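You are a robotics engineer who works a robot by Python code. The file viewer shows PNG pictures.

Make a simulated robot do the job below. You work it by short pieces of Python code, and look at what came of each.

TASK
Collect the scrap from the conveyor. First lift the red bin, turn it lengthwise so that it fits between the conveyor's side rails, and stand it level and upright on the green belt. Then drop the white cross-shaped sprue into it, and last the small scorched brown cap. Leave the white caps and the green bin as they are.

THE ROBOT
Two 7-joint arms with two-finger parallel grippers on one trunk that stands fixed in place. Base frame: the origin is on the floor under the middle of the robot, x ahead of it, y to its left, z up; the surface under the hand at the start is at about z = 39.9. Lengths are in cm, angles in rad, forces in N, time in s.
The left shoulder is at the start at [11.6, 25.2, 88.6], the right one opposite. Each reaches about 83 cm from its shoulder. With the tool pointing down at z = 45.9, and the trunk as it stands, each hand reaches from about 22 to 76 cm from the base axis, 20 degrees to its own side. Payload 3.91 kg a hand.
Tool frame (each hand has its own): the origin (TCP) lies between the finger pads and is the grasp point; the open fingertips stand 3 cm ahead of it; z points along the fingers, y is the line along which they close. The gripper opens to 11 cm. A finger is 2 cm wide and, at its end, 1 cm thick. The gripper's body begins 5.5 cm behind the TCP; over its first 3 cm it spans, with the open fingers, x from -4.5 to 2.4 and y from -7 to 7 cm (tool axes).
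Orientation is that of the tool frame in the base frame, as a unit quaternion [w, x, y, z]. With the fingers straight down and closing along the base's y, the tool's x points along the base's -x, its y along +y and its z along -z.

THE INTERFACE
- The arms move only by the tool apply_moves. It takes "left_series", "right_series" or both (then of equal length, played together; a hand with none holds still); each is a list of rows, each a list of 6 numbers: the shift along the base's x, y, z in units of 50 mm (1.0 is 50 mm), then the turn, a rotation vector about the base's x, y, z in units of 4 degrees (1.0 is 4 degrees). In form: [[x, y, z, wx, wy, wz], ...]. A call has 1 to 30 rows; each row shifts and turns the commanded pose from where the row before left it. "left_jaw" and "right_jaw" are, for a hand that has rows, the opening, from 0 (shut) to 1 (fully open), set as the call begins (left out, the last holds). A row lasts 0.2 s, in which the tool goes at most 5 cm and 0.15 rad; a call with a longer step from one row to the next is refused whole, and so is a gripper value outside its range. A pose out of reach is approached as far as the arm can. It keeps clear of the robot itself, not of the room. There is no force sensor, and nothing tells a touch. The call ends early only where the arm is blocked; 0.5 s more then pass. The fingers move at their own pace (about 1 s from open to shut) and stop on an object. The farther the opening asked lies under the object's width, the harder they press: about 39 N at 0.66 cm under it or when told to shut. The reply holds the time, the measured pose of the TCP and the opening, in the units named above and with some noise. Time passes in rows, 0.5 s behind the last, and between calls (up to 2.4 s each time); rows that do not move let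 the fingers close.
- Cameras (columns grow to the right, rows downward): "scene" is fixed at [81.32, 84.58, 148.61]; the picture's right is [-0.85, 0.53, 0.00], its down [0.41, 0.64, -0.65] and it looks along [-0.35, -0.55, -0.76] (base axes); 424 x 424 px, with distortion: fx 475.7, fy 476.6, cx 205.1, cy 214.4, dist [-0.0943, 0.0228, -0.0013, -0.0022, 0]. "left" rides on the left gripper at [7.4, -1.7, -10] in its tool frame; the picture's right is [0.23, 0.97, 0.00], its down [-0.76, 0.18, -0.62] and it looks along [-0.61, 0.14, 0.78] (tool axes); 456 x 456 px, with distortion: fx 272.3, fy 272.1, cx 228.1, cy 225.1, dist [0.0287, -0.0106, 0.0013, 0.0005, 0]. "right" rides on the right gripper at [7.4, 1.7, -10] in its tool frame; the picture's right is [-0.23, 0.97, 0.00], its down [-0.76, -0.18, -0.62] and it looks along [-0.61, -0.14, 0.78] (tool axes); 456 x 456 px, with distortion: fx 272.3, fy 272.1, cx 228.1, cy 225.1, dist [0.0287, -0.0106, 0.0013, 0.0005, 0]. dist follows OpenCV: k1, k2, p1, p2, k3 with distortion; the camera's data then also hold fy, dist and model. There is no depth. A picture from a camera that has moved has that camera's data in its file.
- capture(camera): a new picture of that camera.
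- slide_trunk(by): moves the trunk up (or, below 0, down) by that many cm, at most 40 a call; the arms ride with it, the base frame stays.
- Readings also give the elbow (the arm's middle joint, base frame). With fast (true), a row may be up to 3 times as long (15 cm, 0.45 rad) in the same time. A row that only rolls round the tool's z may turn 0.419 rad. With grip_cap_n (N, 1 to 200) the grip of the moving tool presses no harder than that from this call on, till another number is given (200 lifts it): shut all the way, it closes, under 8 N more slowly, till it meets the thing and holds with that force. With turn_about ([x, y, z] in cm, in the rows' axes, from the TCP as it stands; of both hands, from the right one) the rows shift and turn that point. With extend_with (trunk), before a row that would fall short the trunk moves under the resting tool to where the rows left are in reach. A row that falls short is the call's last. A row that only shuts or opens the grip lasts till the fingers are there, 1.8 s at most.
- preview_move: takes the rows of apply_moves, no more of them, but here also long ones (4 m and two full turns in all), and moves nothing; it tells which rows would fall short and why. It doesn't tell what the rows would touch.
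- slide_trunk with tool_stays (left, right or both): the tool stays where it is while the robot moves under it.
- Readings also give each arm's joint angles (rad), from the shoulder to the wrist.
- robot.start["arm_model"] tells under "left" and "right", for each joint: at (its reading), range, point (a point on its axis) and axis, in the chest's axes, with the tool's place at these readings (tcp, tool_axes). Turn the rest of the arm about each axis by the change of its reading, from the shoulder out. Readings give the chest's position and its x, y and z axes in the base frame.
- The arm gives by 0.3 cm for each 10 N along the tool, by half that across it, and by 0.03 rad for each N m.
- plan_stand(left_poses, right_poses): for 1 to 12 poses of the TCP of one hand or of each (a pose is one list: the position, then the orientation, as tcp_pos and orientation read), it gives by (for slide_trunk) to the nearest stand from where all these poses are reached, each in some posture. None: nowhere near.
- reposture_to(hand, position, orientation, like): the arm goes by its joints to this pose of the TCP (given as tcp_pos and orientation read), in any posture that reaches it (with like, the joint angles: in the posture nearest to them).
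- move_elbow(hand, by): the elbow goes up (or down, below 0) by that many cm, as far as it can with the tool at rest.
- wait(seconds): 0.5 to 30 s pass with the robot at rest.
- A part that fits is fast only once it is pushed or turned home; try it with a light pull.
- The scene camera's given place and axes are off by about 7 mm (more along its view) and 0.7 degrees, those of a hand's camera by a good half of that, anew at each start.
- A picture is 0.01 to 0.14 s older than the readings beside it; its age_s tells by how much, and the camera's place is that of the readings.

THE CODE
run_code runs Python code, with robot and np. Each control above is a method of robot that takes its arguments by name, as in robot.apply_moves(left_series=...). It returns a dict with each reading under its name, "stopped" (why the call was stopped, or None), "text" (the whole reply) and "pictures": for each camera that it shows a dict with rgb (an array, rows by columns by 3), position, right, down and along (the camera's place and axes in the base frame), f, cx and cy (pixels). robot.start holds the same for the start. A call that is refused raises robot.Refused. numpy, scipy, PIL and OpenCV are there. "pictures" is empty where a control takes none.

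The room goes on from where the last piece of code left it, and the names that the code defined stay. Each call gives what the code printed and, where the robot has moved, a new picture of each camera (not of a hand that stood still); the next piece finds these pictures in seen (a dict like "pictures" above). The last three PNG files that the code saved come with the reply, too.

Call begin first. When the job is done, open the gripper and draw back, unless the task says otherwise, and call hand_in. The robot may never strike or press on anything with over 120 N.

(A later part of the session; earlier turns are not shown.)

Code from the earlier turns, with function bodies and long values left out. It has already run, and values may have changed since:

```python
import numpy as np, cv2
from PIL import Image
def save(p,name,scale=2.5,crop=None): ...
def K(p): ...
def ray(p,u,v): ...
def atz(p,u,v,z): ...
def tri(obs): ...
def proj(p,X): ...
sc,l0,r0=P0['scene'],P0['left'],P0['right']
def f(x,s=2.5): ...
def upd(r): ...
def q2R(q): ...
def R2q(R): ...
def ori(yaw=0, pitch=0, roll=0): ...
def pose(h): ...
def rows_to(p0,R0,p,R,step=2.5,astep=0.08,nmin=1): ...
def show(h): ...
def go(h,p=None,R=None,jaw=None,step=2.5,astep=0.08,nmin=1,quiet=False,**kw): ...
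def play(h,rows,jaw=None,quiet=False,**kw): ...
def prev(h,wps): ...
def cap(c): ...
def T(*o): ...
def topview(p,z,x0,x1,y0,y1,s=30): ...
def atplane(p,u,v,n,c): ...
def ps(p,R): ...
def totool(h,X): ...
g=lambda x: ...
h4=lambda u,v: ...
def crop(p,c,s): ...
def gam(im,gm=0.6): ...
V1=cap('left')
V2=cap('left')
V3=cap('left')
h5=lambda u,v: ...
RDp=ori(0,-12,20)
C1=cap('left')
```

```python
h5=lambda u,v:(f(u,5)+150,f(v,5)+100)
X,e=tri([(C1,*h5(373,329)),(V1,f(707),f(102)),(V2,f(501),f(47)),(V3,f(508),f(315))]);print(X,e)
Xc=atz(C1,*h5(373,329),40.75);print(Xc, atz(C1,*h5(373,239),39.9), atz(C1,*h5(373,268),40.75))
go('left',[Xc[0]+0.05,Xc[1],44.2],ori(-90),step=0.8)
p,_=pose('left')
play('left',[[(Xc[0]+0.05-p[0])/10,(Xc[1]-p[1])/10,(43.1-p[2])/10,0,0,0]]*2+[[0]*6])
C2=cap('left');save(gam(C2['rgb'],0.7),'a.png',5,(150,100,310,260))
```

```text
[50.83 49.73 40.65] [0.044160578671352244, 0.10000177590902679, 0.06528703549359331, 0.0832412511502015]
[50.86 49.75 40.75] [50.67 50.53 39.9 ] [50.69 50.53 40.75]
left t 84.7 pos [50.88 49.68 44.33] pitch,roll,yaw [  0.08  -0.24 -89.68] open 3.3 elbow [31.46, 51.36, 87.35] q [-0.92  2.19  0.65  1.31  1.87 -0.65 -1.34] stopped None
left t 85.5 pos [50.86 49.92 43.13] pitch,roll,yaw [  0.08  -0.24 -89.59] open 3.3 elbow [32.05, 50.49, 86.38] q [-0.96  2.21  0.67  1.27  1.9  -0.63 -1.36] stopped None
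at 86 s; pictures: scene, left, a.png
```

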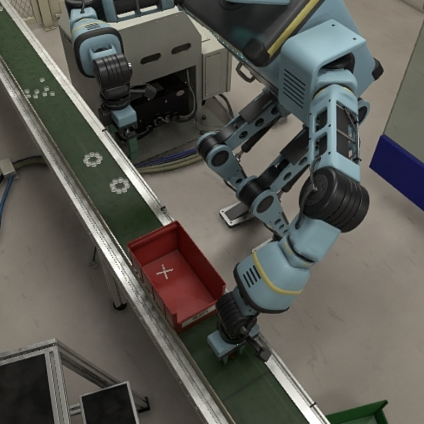

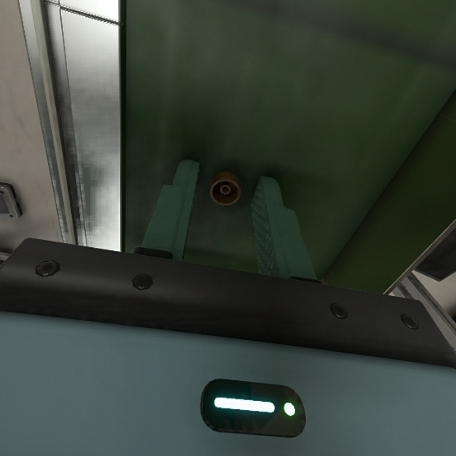

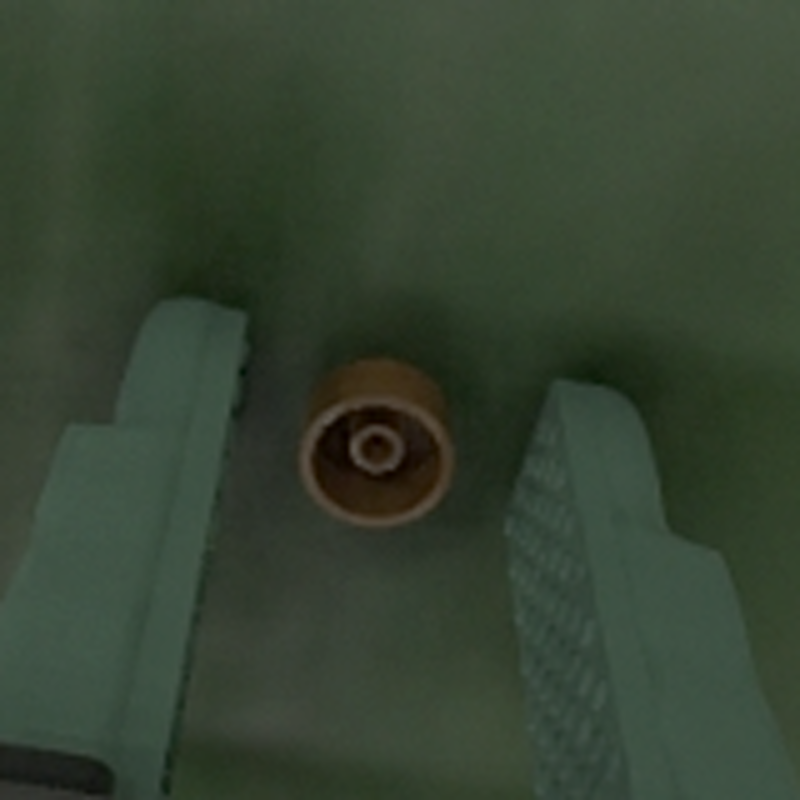

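```python
play('left',[[0,-0.025,-0.01,0,0,0]]+[[0]*6]*6,jaw=0,grip_cap_n=12)
C3=cap('left')
play('left',[[0,0,0.2,0,0,0]]*4)
C4=cap('left')
Image.fromarray(gam(np.hstack([crop(a,(170,120,290,250),5) for a in (C3,C4)]),0.7)).save('a.png')
```

```text
left t 87.0 pos [50.89 49.58 43.09] pitch,roll,yaw [  0.    -0.16 -89.68] open 1.61 elbow [32.01, 50.72, 86.43] q [-0.96  2.21  0.67  1.27  1.9  -0.63 -1.36] stopped None
left t 88.3 pos [50.91 49.84 47.01] pitch,roll,yaw [  0.16  -0.16 -89.68] open 1.6 elbow [30.52, 52.1, 89.07] q [-0.82  2.15  0.63  1.39  1.83 -0.69 -1.31] stopped None
at 88 s; pictures: scene, left, a.png
```

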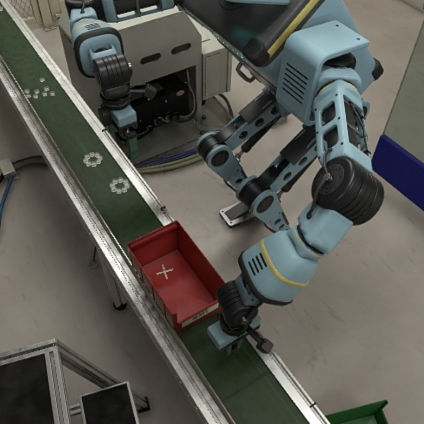

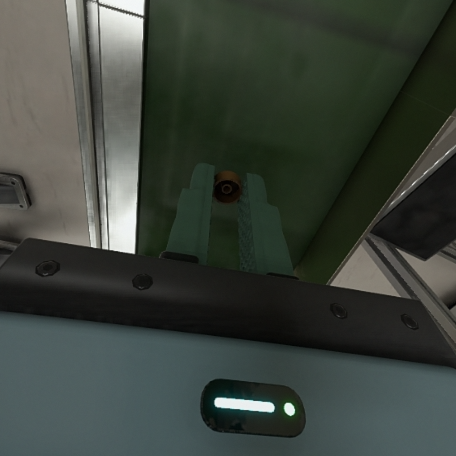

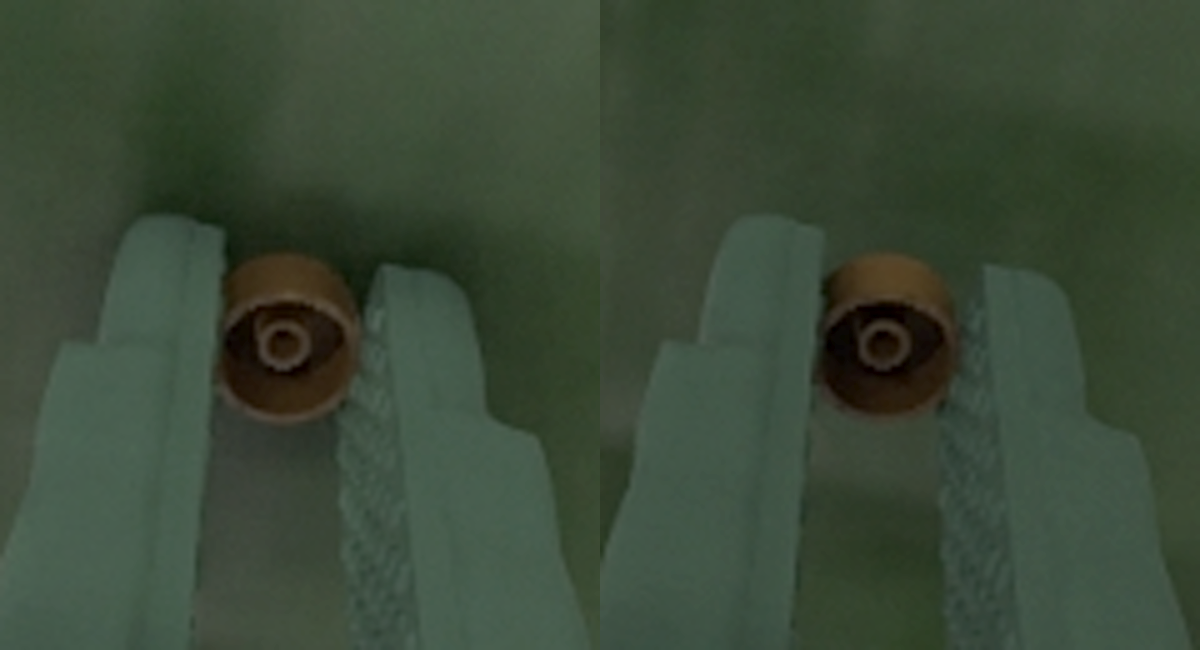

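```python
prev('left',[([51,49.7,58],ori(-90)),([52.6,29,58],ori(-90)),([52.6,29,49],ori(-90))])
go('left',[51.5,49.5,58],ori(-90),step=2)
go('left',[52.6,29,58],ori(-90),step=2)
go('left',[52.6,29,49],ori(-90),step=1.5)
save(cap('scene'),'c.png',5,(100,160,270,350))
```

```text
every row is in reach
left t 89.9 pos [51.46 49.3  57.94] pitch,roll,yaw [  0.16  -0.16 -89.68] open 1.6 elbow [26.68, 54.64, 94.53] q [-0.47  2.02  0.58  1.59  1.76 -0.94 -1.25] stopped None
left t 92.5 pos [52.53 29.03 58.22] pitch,roll,yaw [ -0.16   0.16 -90.24] open 1.6 elbow [35.59, 46.49, 96.96] q [-0.54  2.39  0.68  1.83  1.66 -0.87 -0.63] stopped None
left t 94.5 pos [52.59 29.08 48.64] pitch,roll,yaw [ -0.16   0.16 -90.24] open 1.6 elbow [37.99, 44.72, 90.16] q [-0.83  2.46  0.73  1.64  1.54 -0.75 -0.61] stopped None
at 94 s; pictures: scene, left, c.png
```

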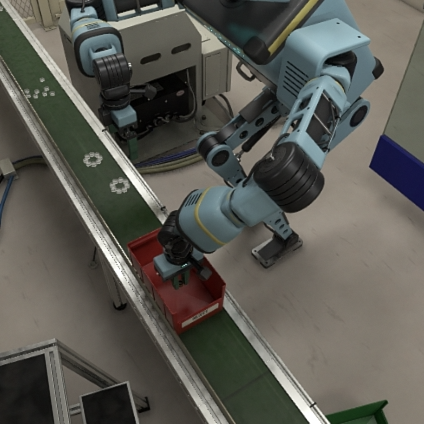

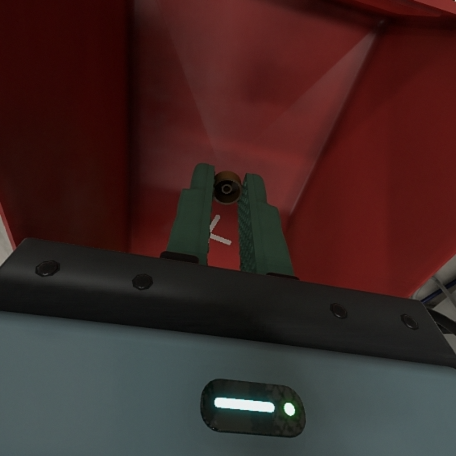

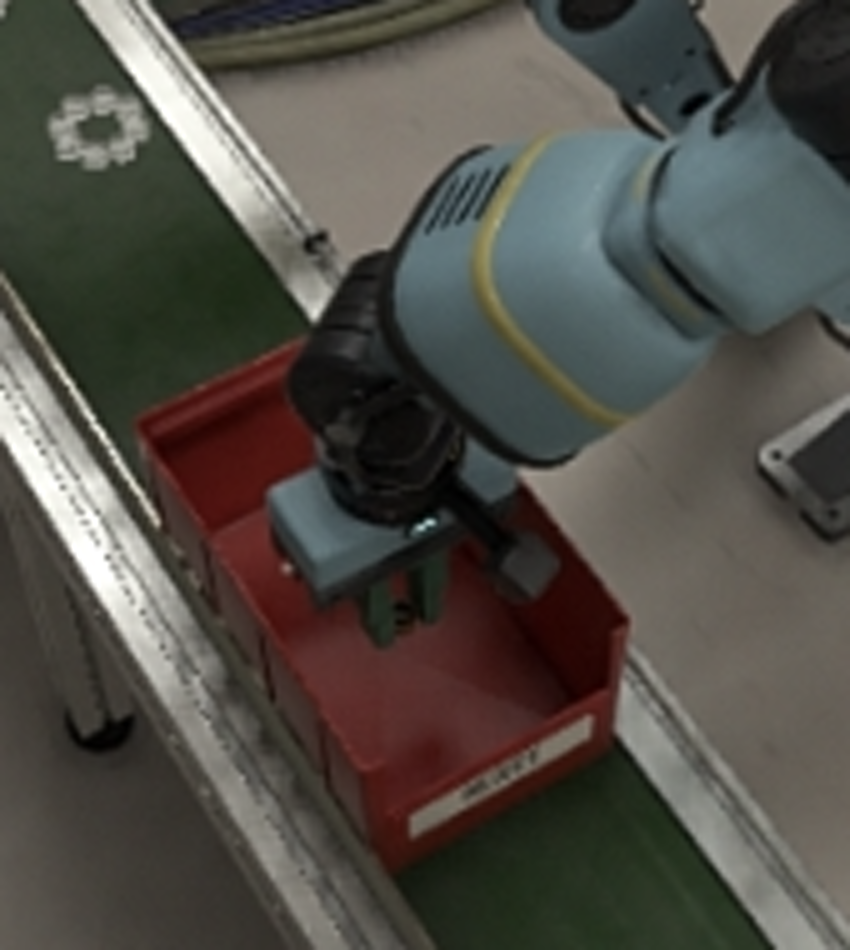

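```python
play('left',[[0]*6]*5,jaw=0.35)
go('left',[52.6,29.5,60],ori(-90),step=2)
go('left',[54,34,70],ori(-90),jaw=1.0,step=2.5)
F1=cap('left');save(F1,'a.png')
```

```text
left t 96.0 pos [52.63 29.12 48.65] pitch,roll,yaw [ -0.16   0.16 -90.24] open 3.86 elbow [37.99, 44.72, 90.16] q [-0.83  2.46  0.73  1.64  1.54 -0.75 -0.61] stopped None
left t 97.8 pos [52.57 29.41 60.04] pitch,roll,yaw [  0.08   0.08 -89.68] open 3.86 elbow [34.98, 47.69, 96.87] q [-0.55  2.34  0.74  1.84  1.65 -0.94 -0.64] stopped None
left t 99.3 pos [54.03 33.93 69.97] pitch,roll,yaw [ -0.08  -0.08 -90.16] open 11.01 elbow [30.7, 50.64, 100.99] q [-0.33  2.22  0.77  1.82  1.81 -1.16 -0.86] stopped None
at 99 s; pictures: scene, left, a.png
```

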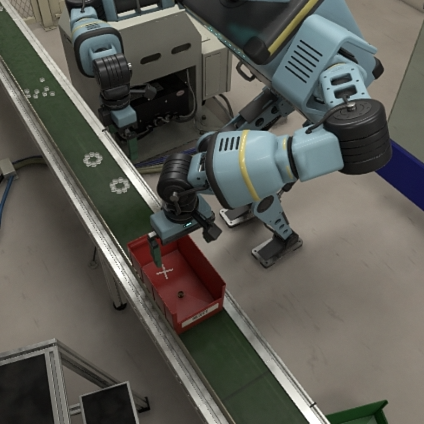

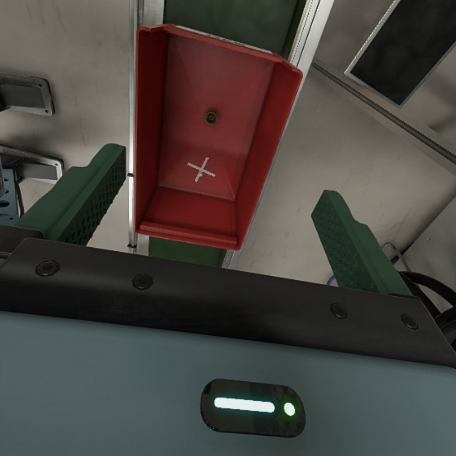

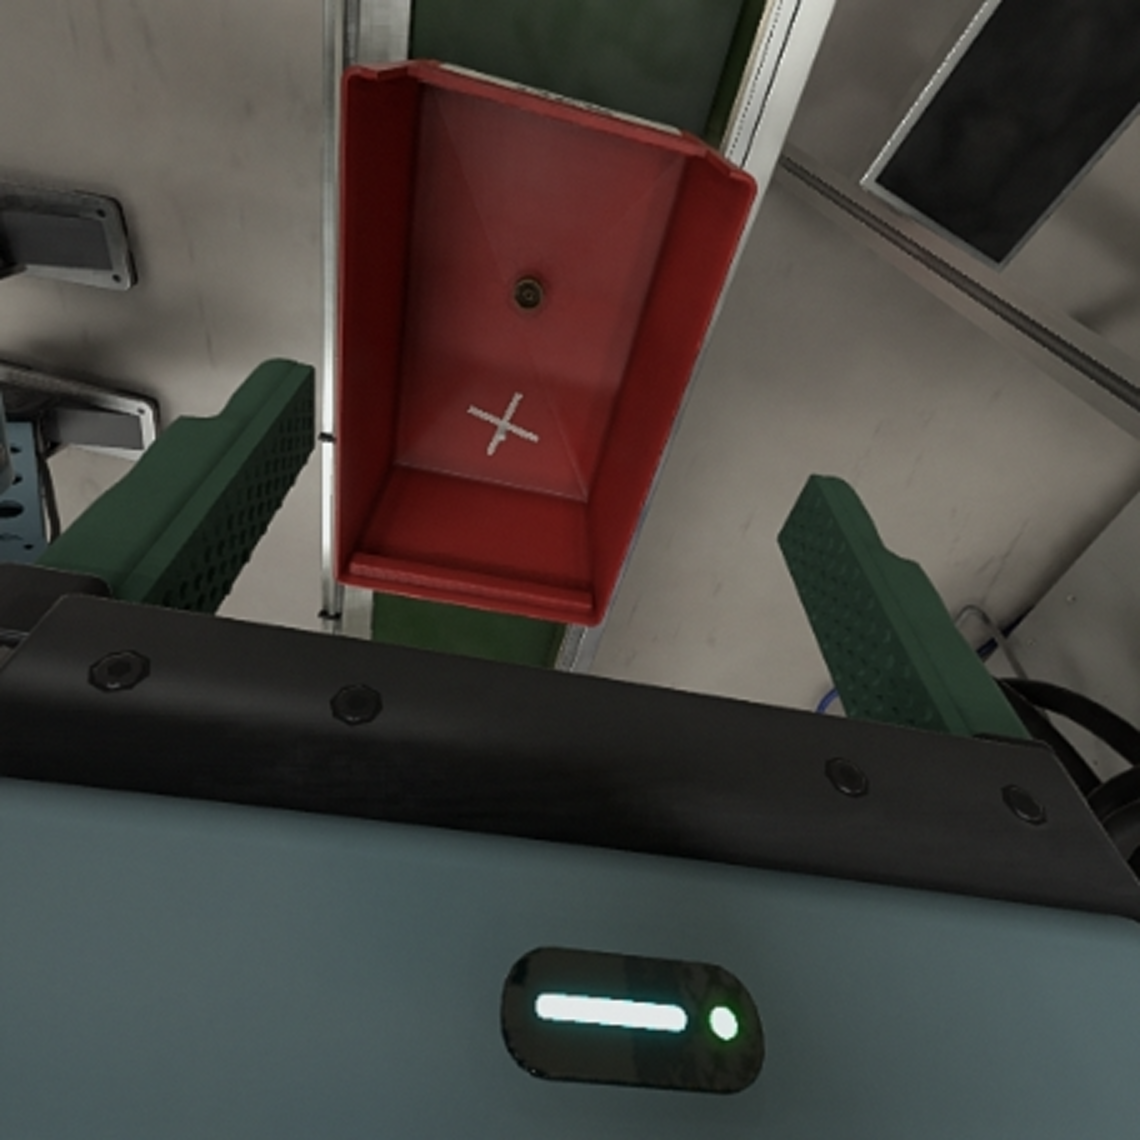

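```python
go('left',[44,33,72],ori(-90),step=2.5)
F2=cap('left');save(F2,'b.png')
go('left',[40,50,70],ori(-30),step=3,astep=0.12)
upd(robot.wait(seconds=2))
sF=cap('scene')
Image.fromarray(np.hstack([crop(sc,(0,0,424,424),1.7),crop(sF,(0,0,424,424),1.7)])).save('a.png')
print([atz(F1,f(u),f(v),52) for u,v in [(343,69),(757,181),(600,627),(337,583)]])
```

```text
left t 100.6 pos [43.75 32.94 72.23] pitch,roll,yaw [ -0.08   0.08 -90.16] open 11.01 elbow [23.92, 54.78, 99.62] q [-0.15  1.99  0.73  2.22  1.68 -1.27 -0.64] stopped None
left t 103.3 pos [40.35 50.08 69.69] pitch,roll,yaw [  0.35  -0.45 -29.79] open 11.01 elbow [10.73, 58.6, 86.73] q [ 0.06  1.41  0.68  2.04  1.47 -1.65 -0.15] stopped None
[array([45.25, 38.41, 52.  ]), array([59.88, 38.41, 52.  ]), array([59.88, 15.53, 52.  ]), array([45.29, 15.56, 52.  ])]
at 105 s; pictures: scene, left, b.png, a.png
```

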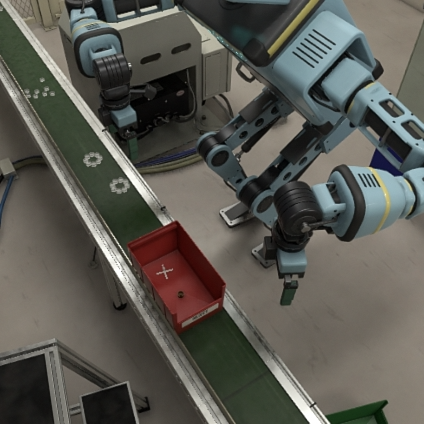

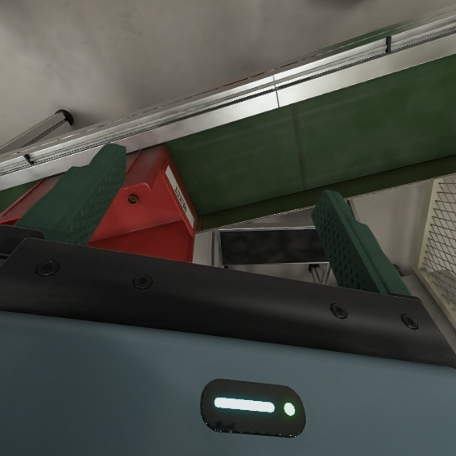

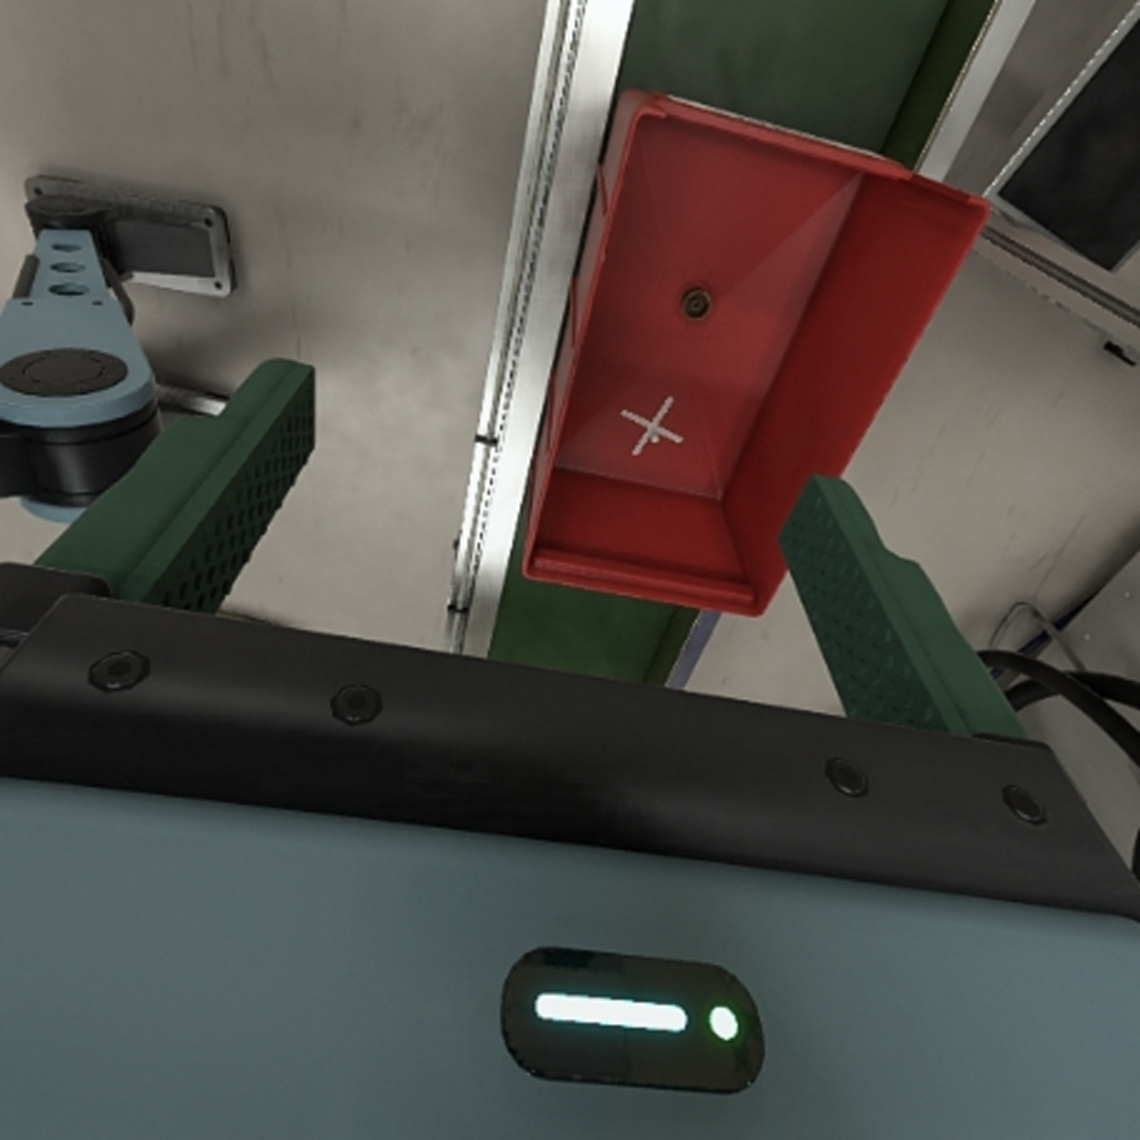

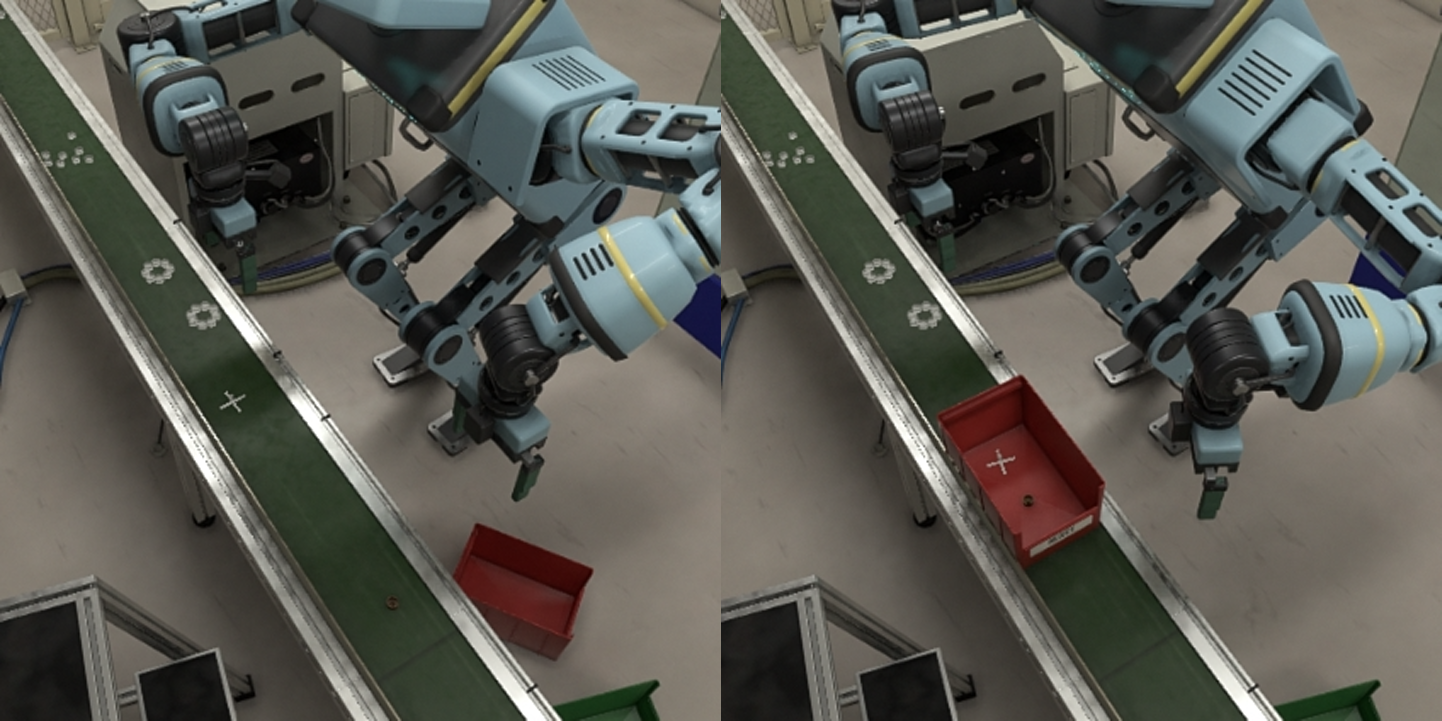

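Request:
hand_in()

```text
Handed in.
```

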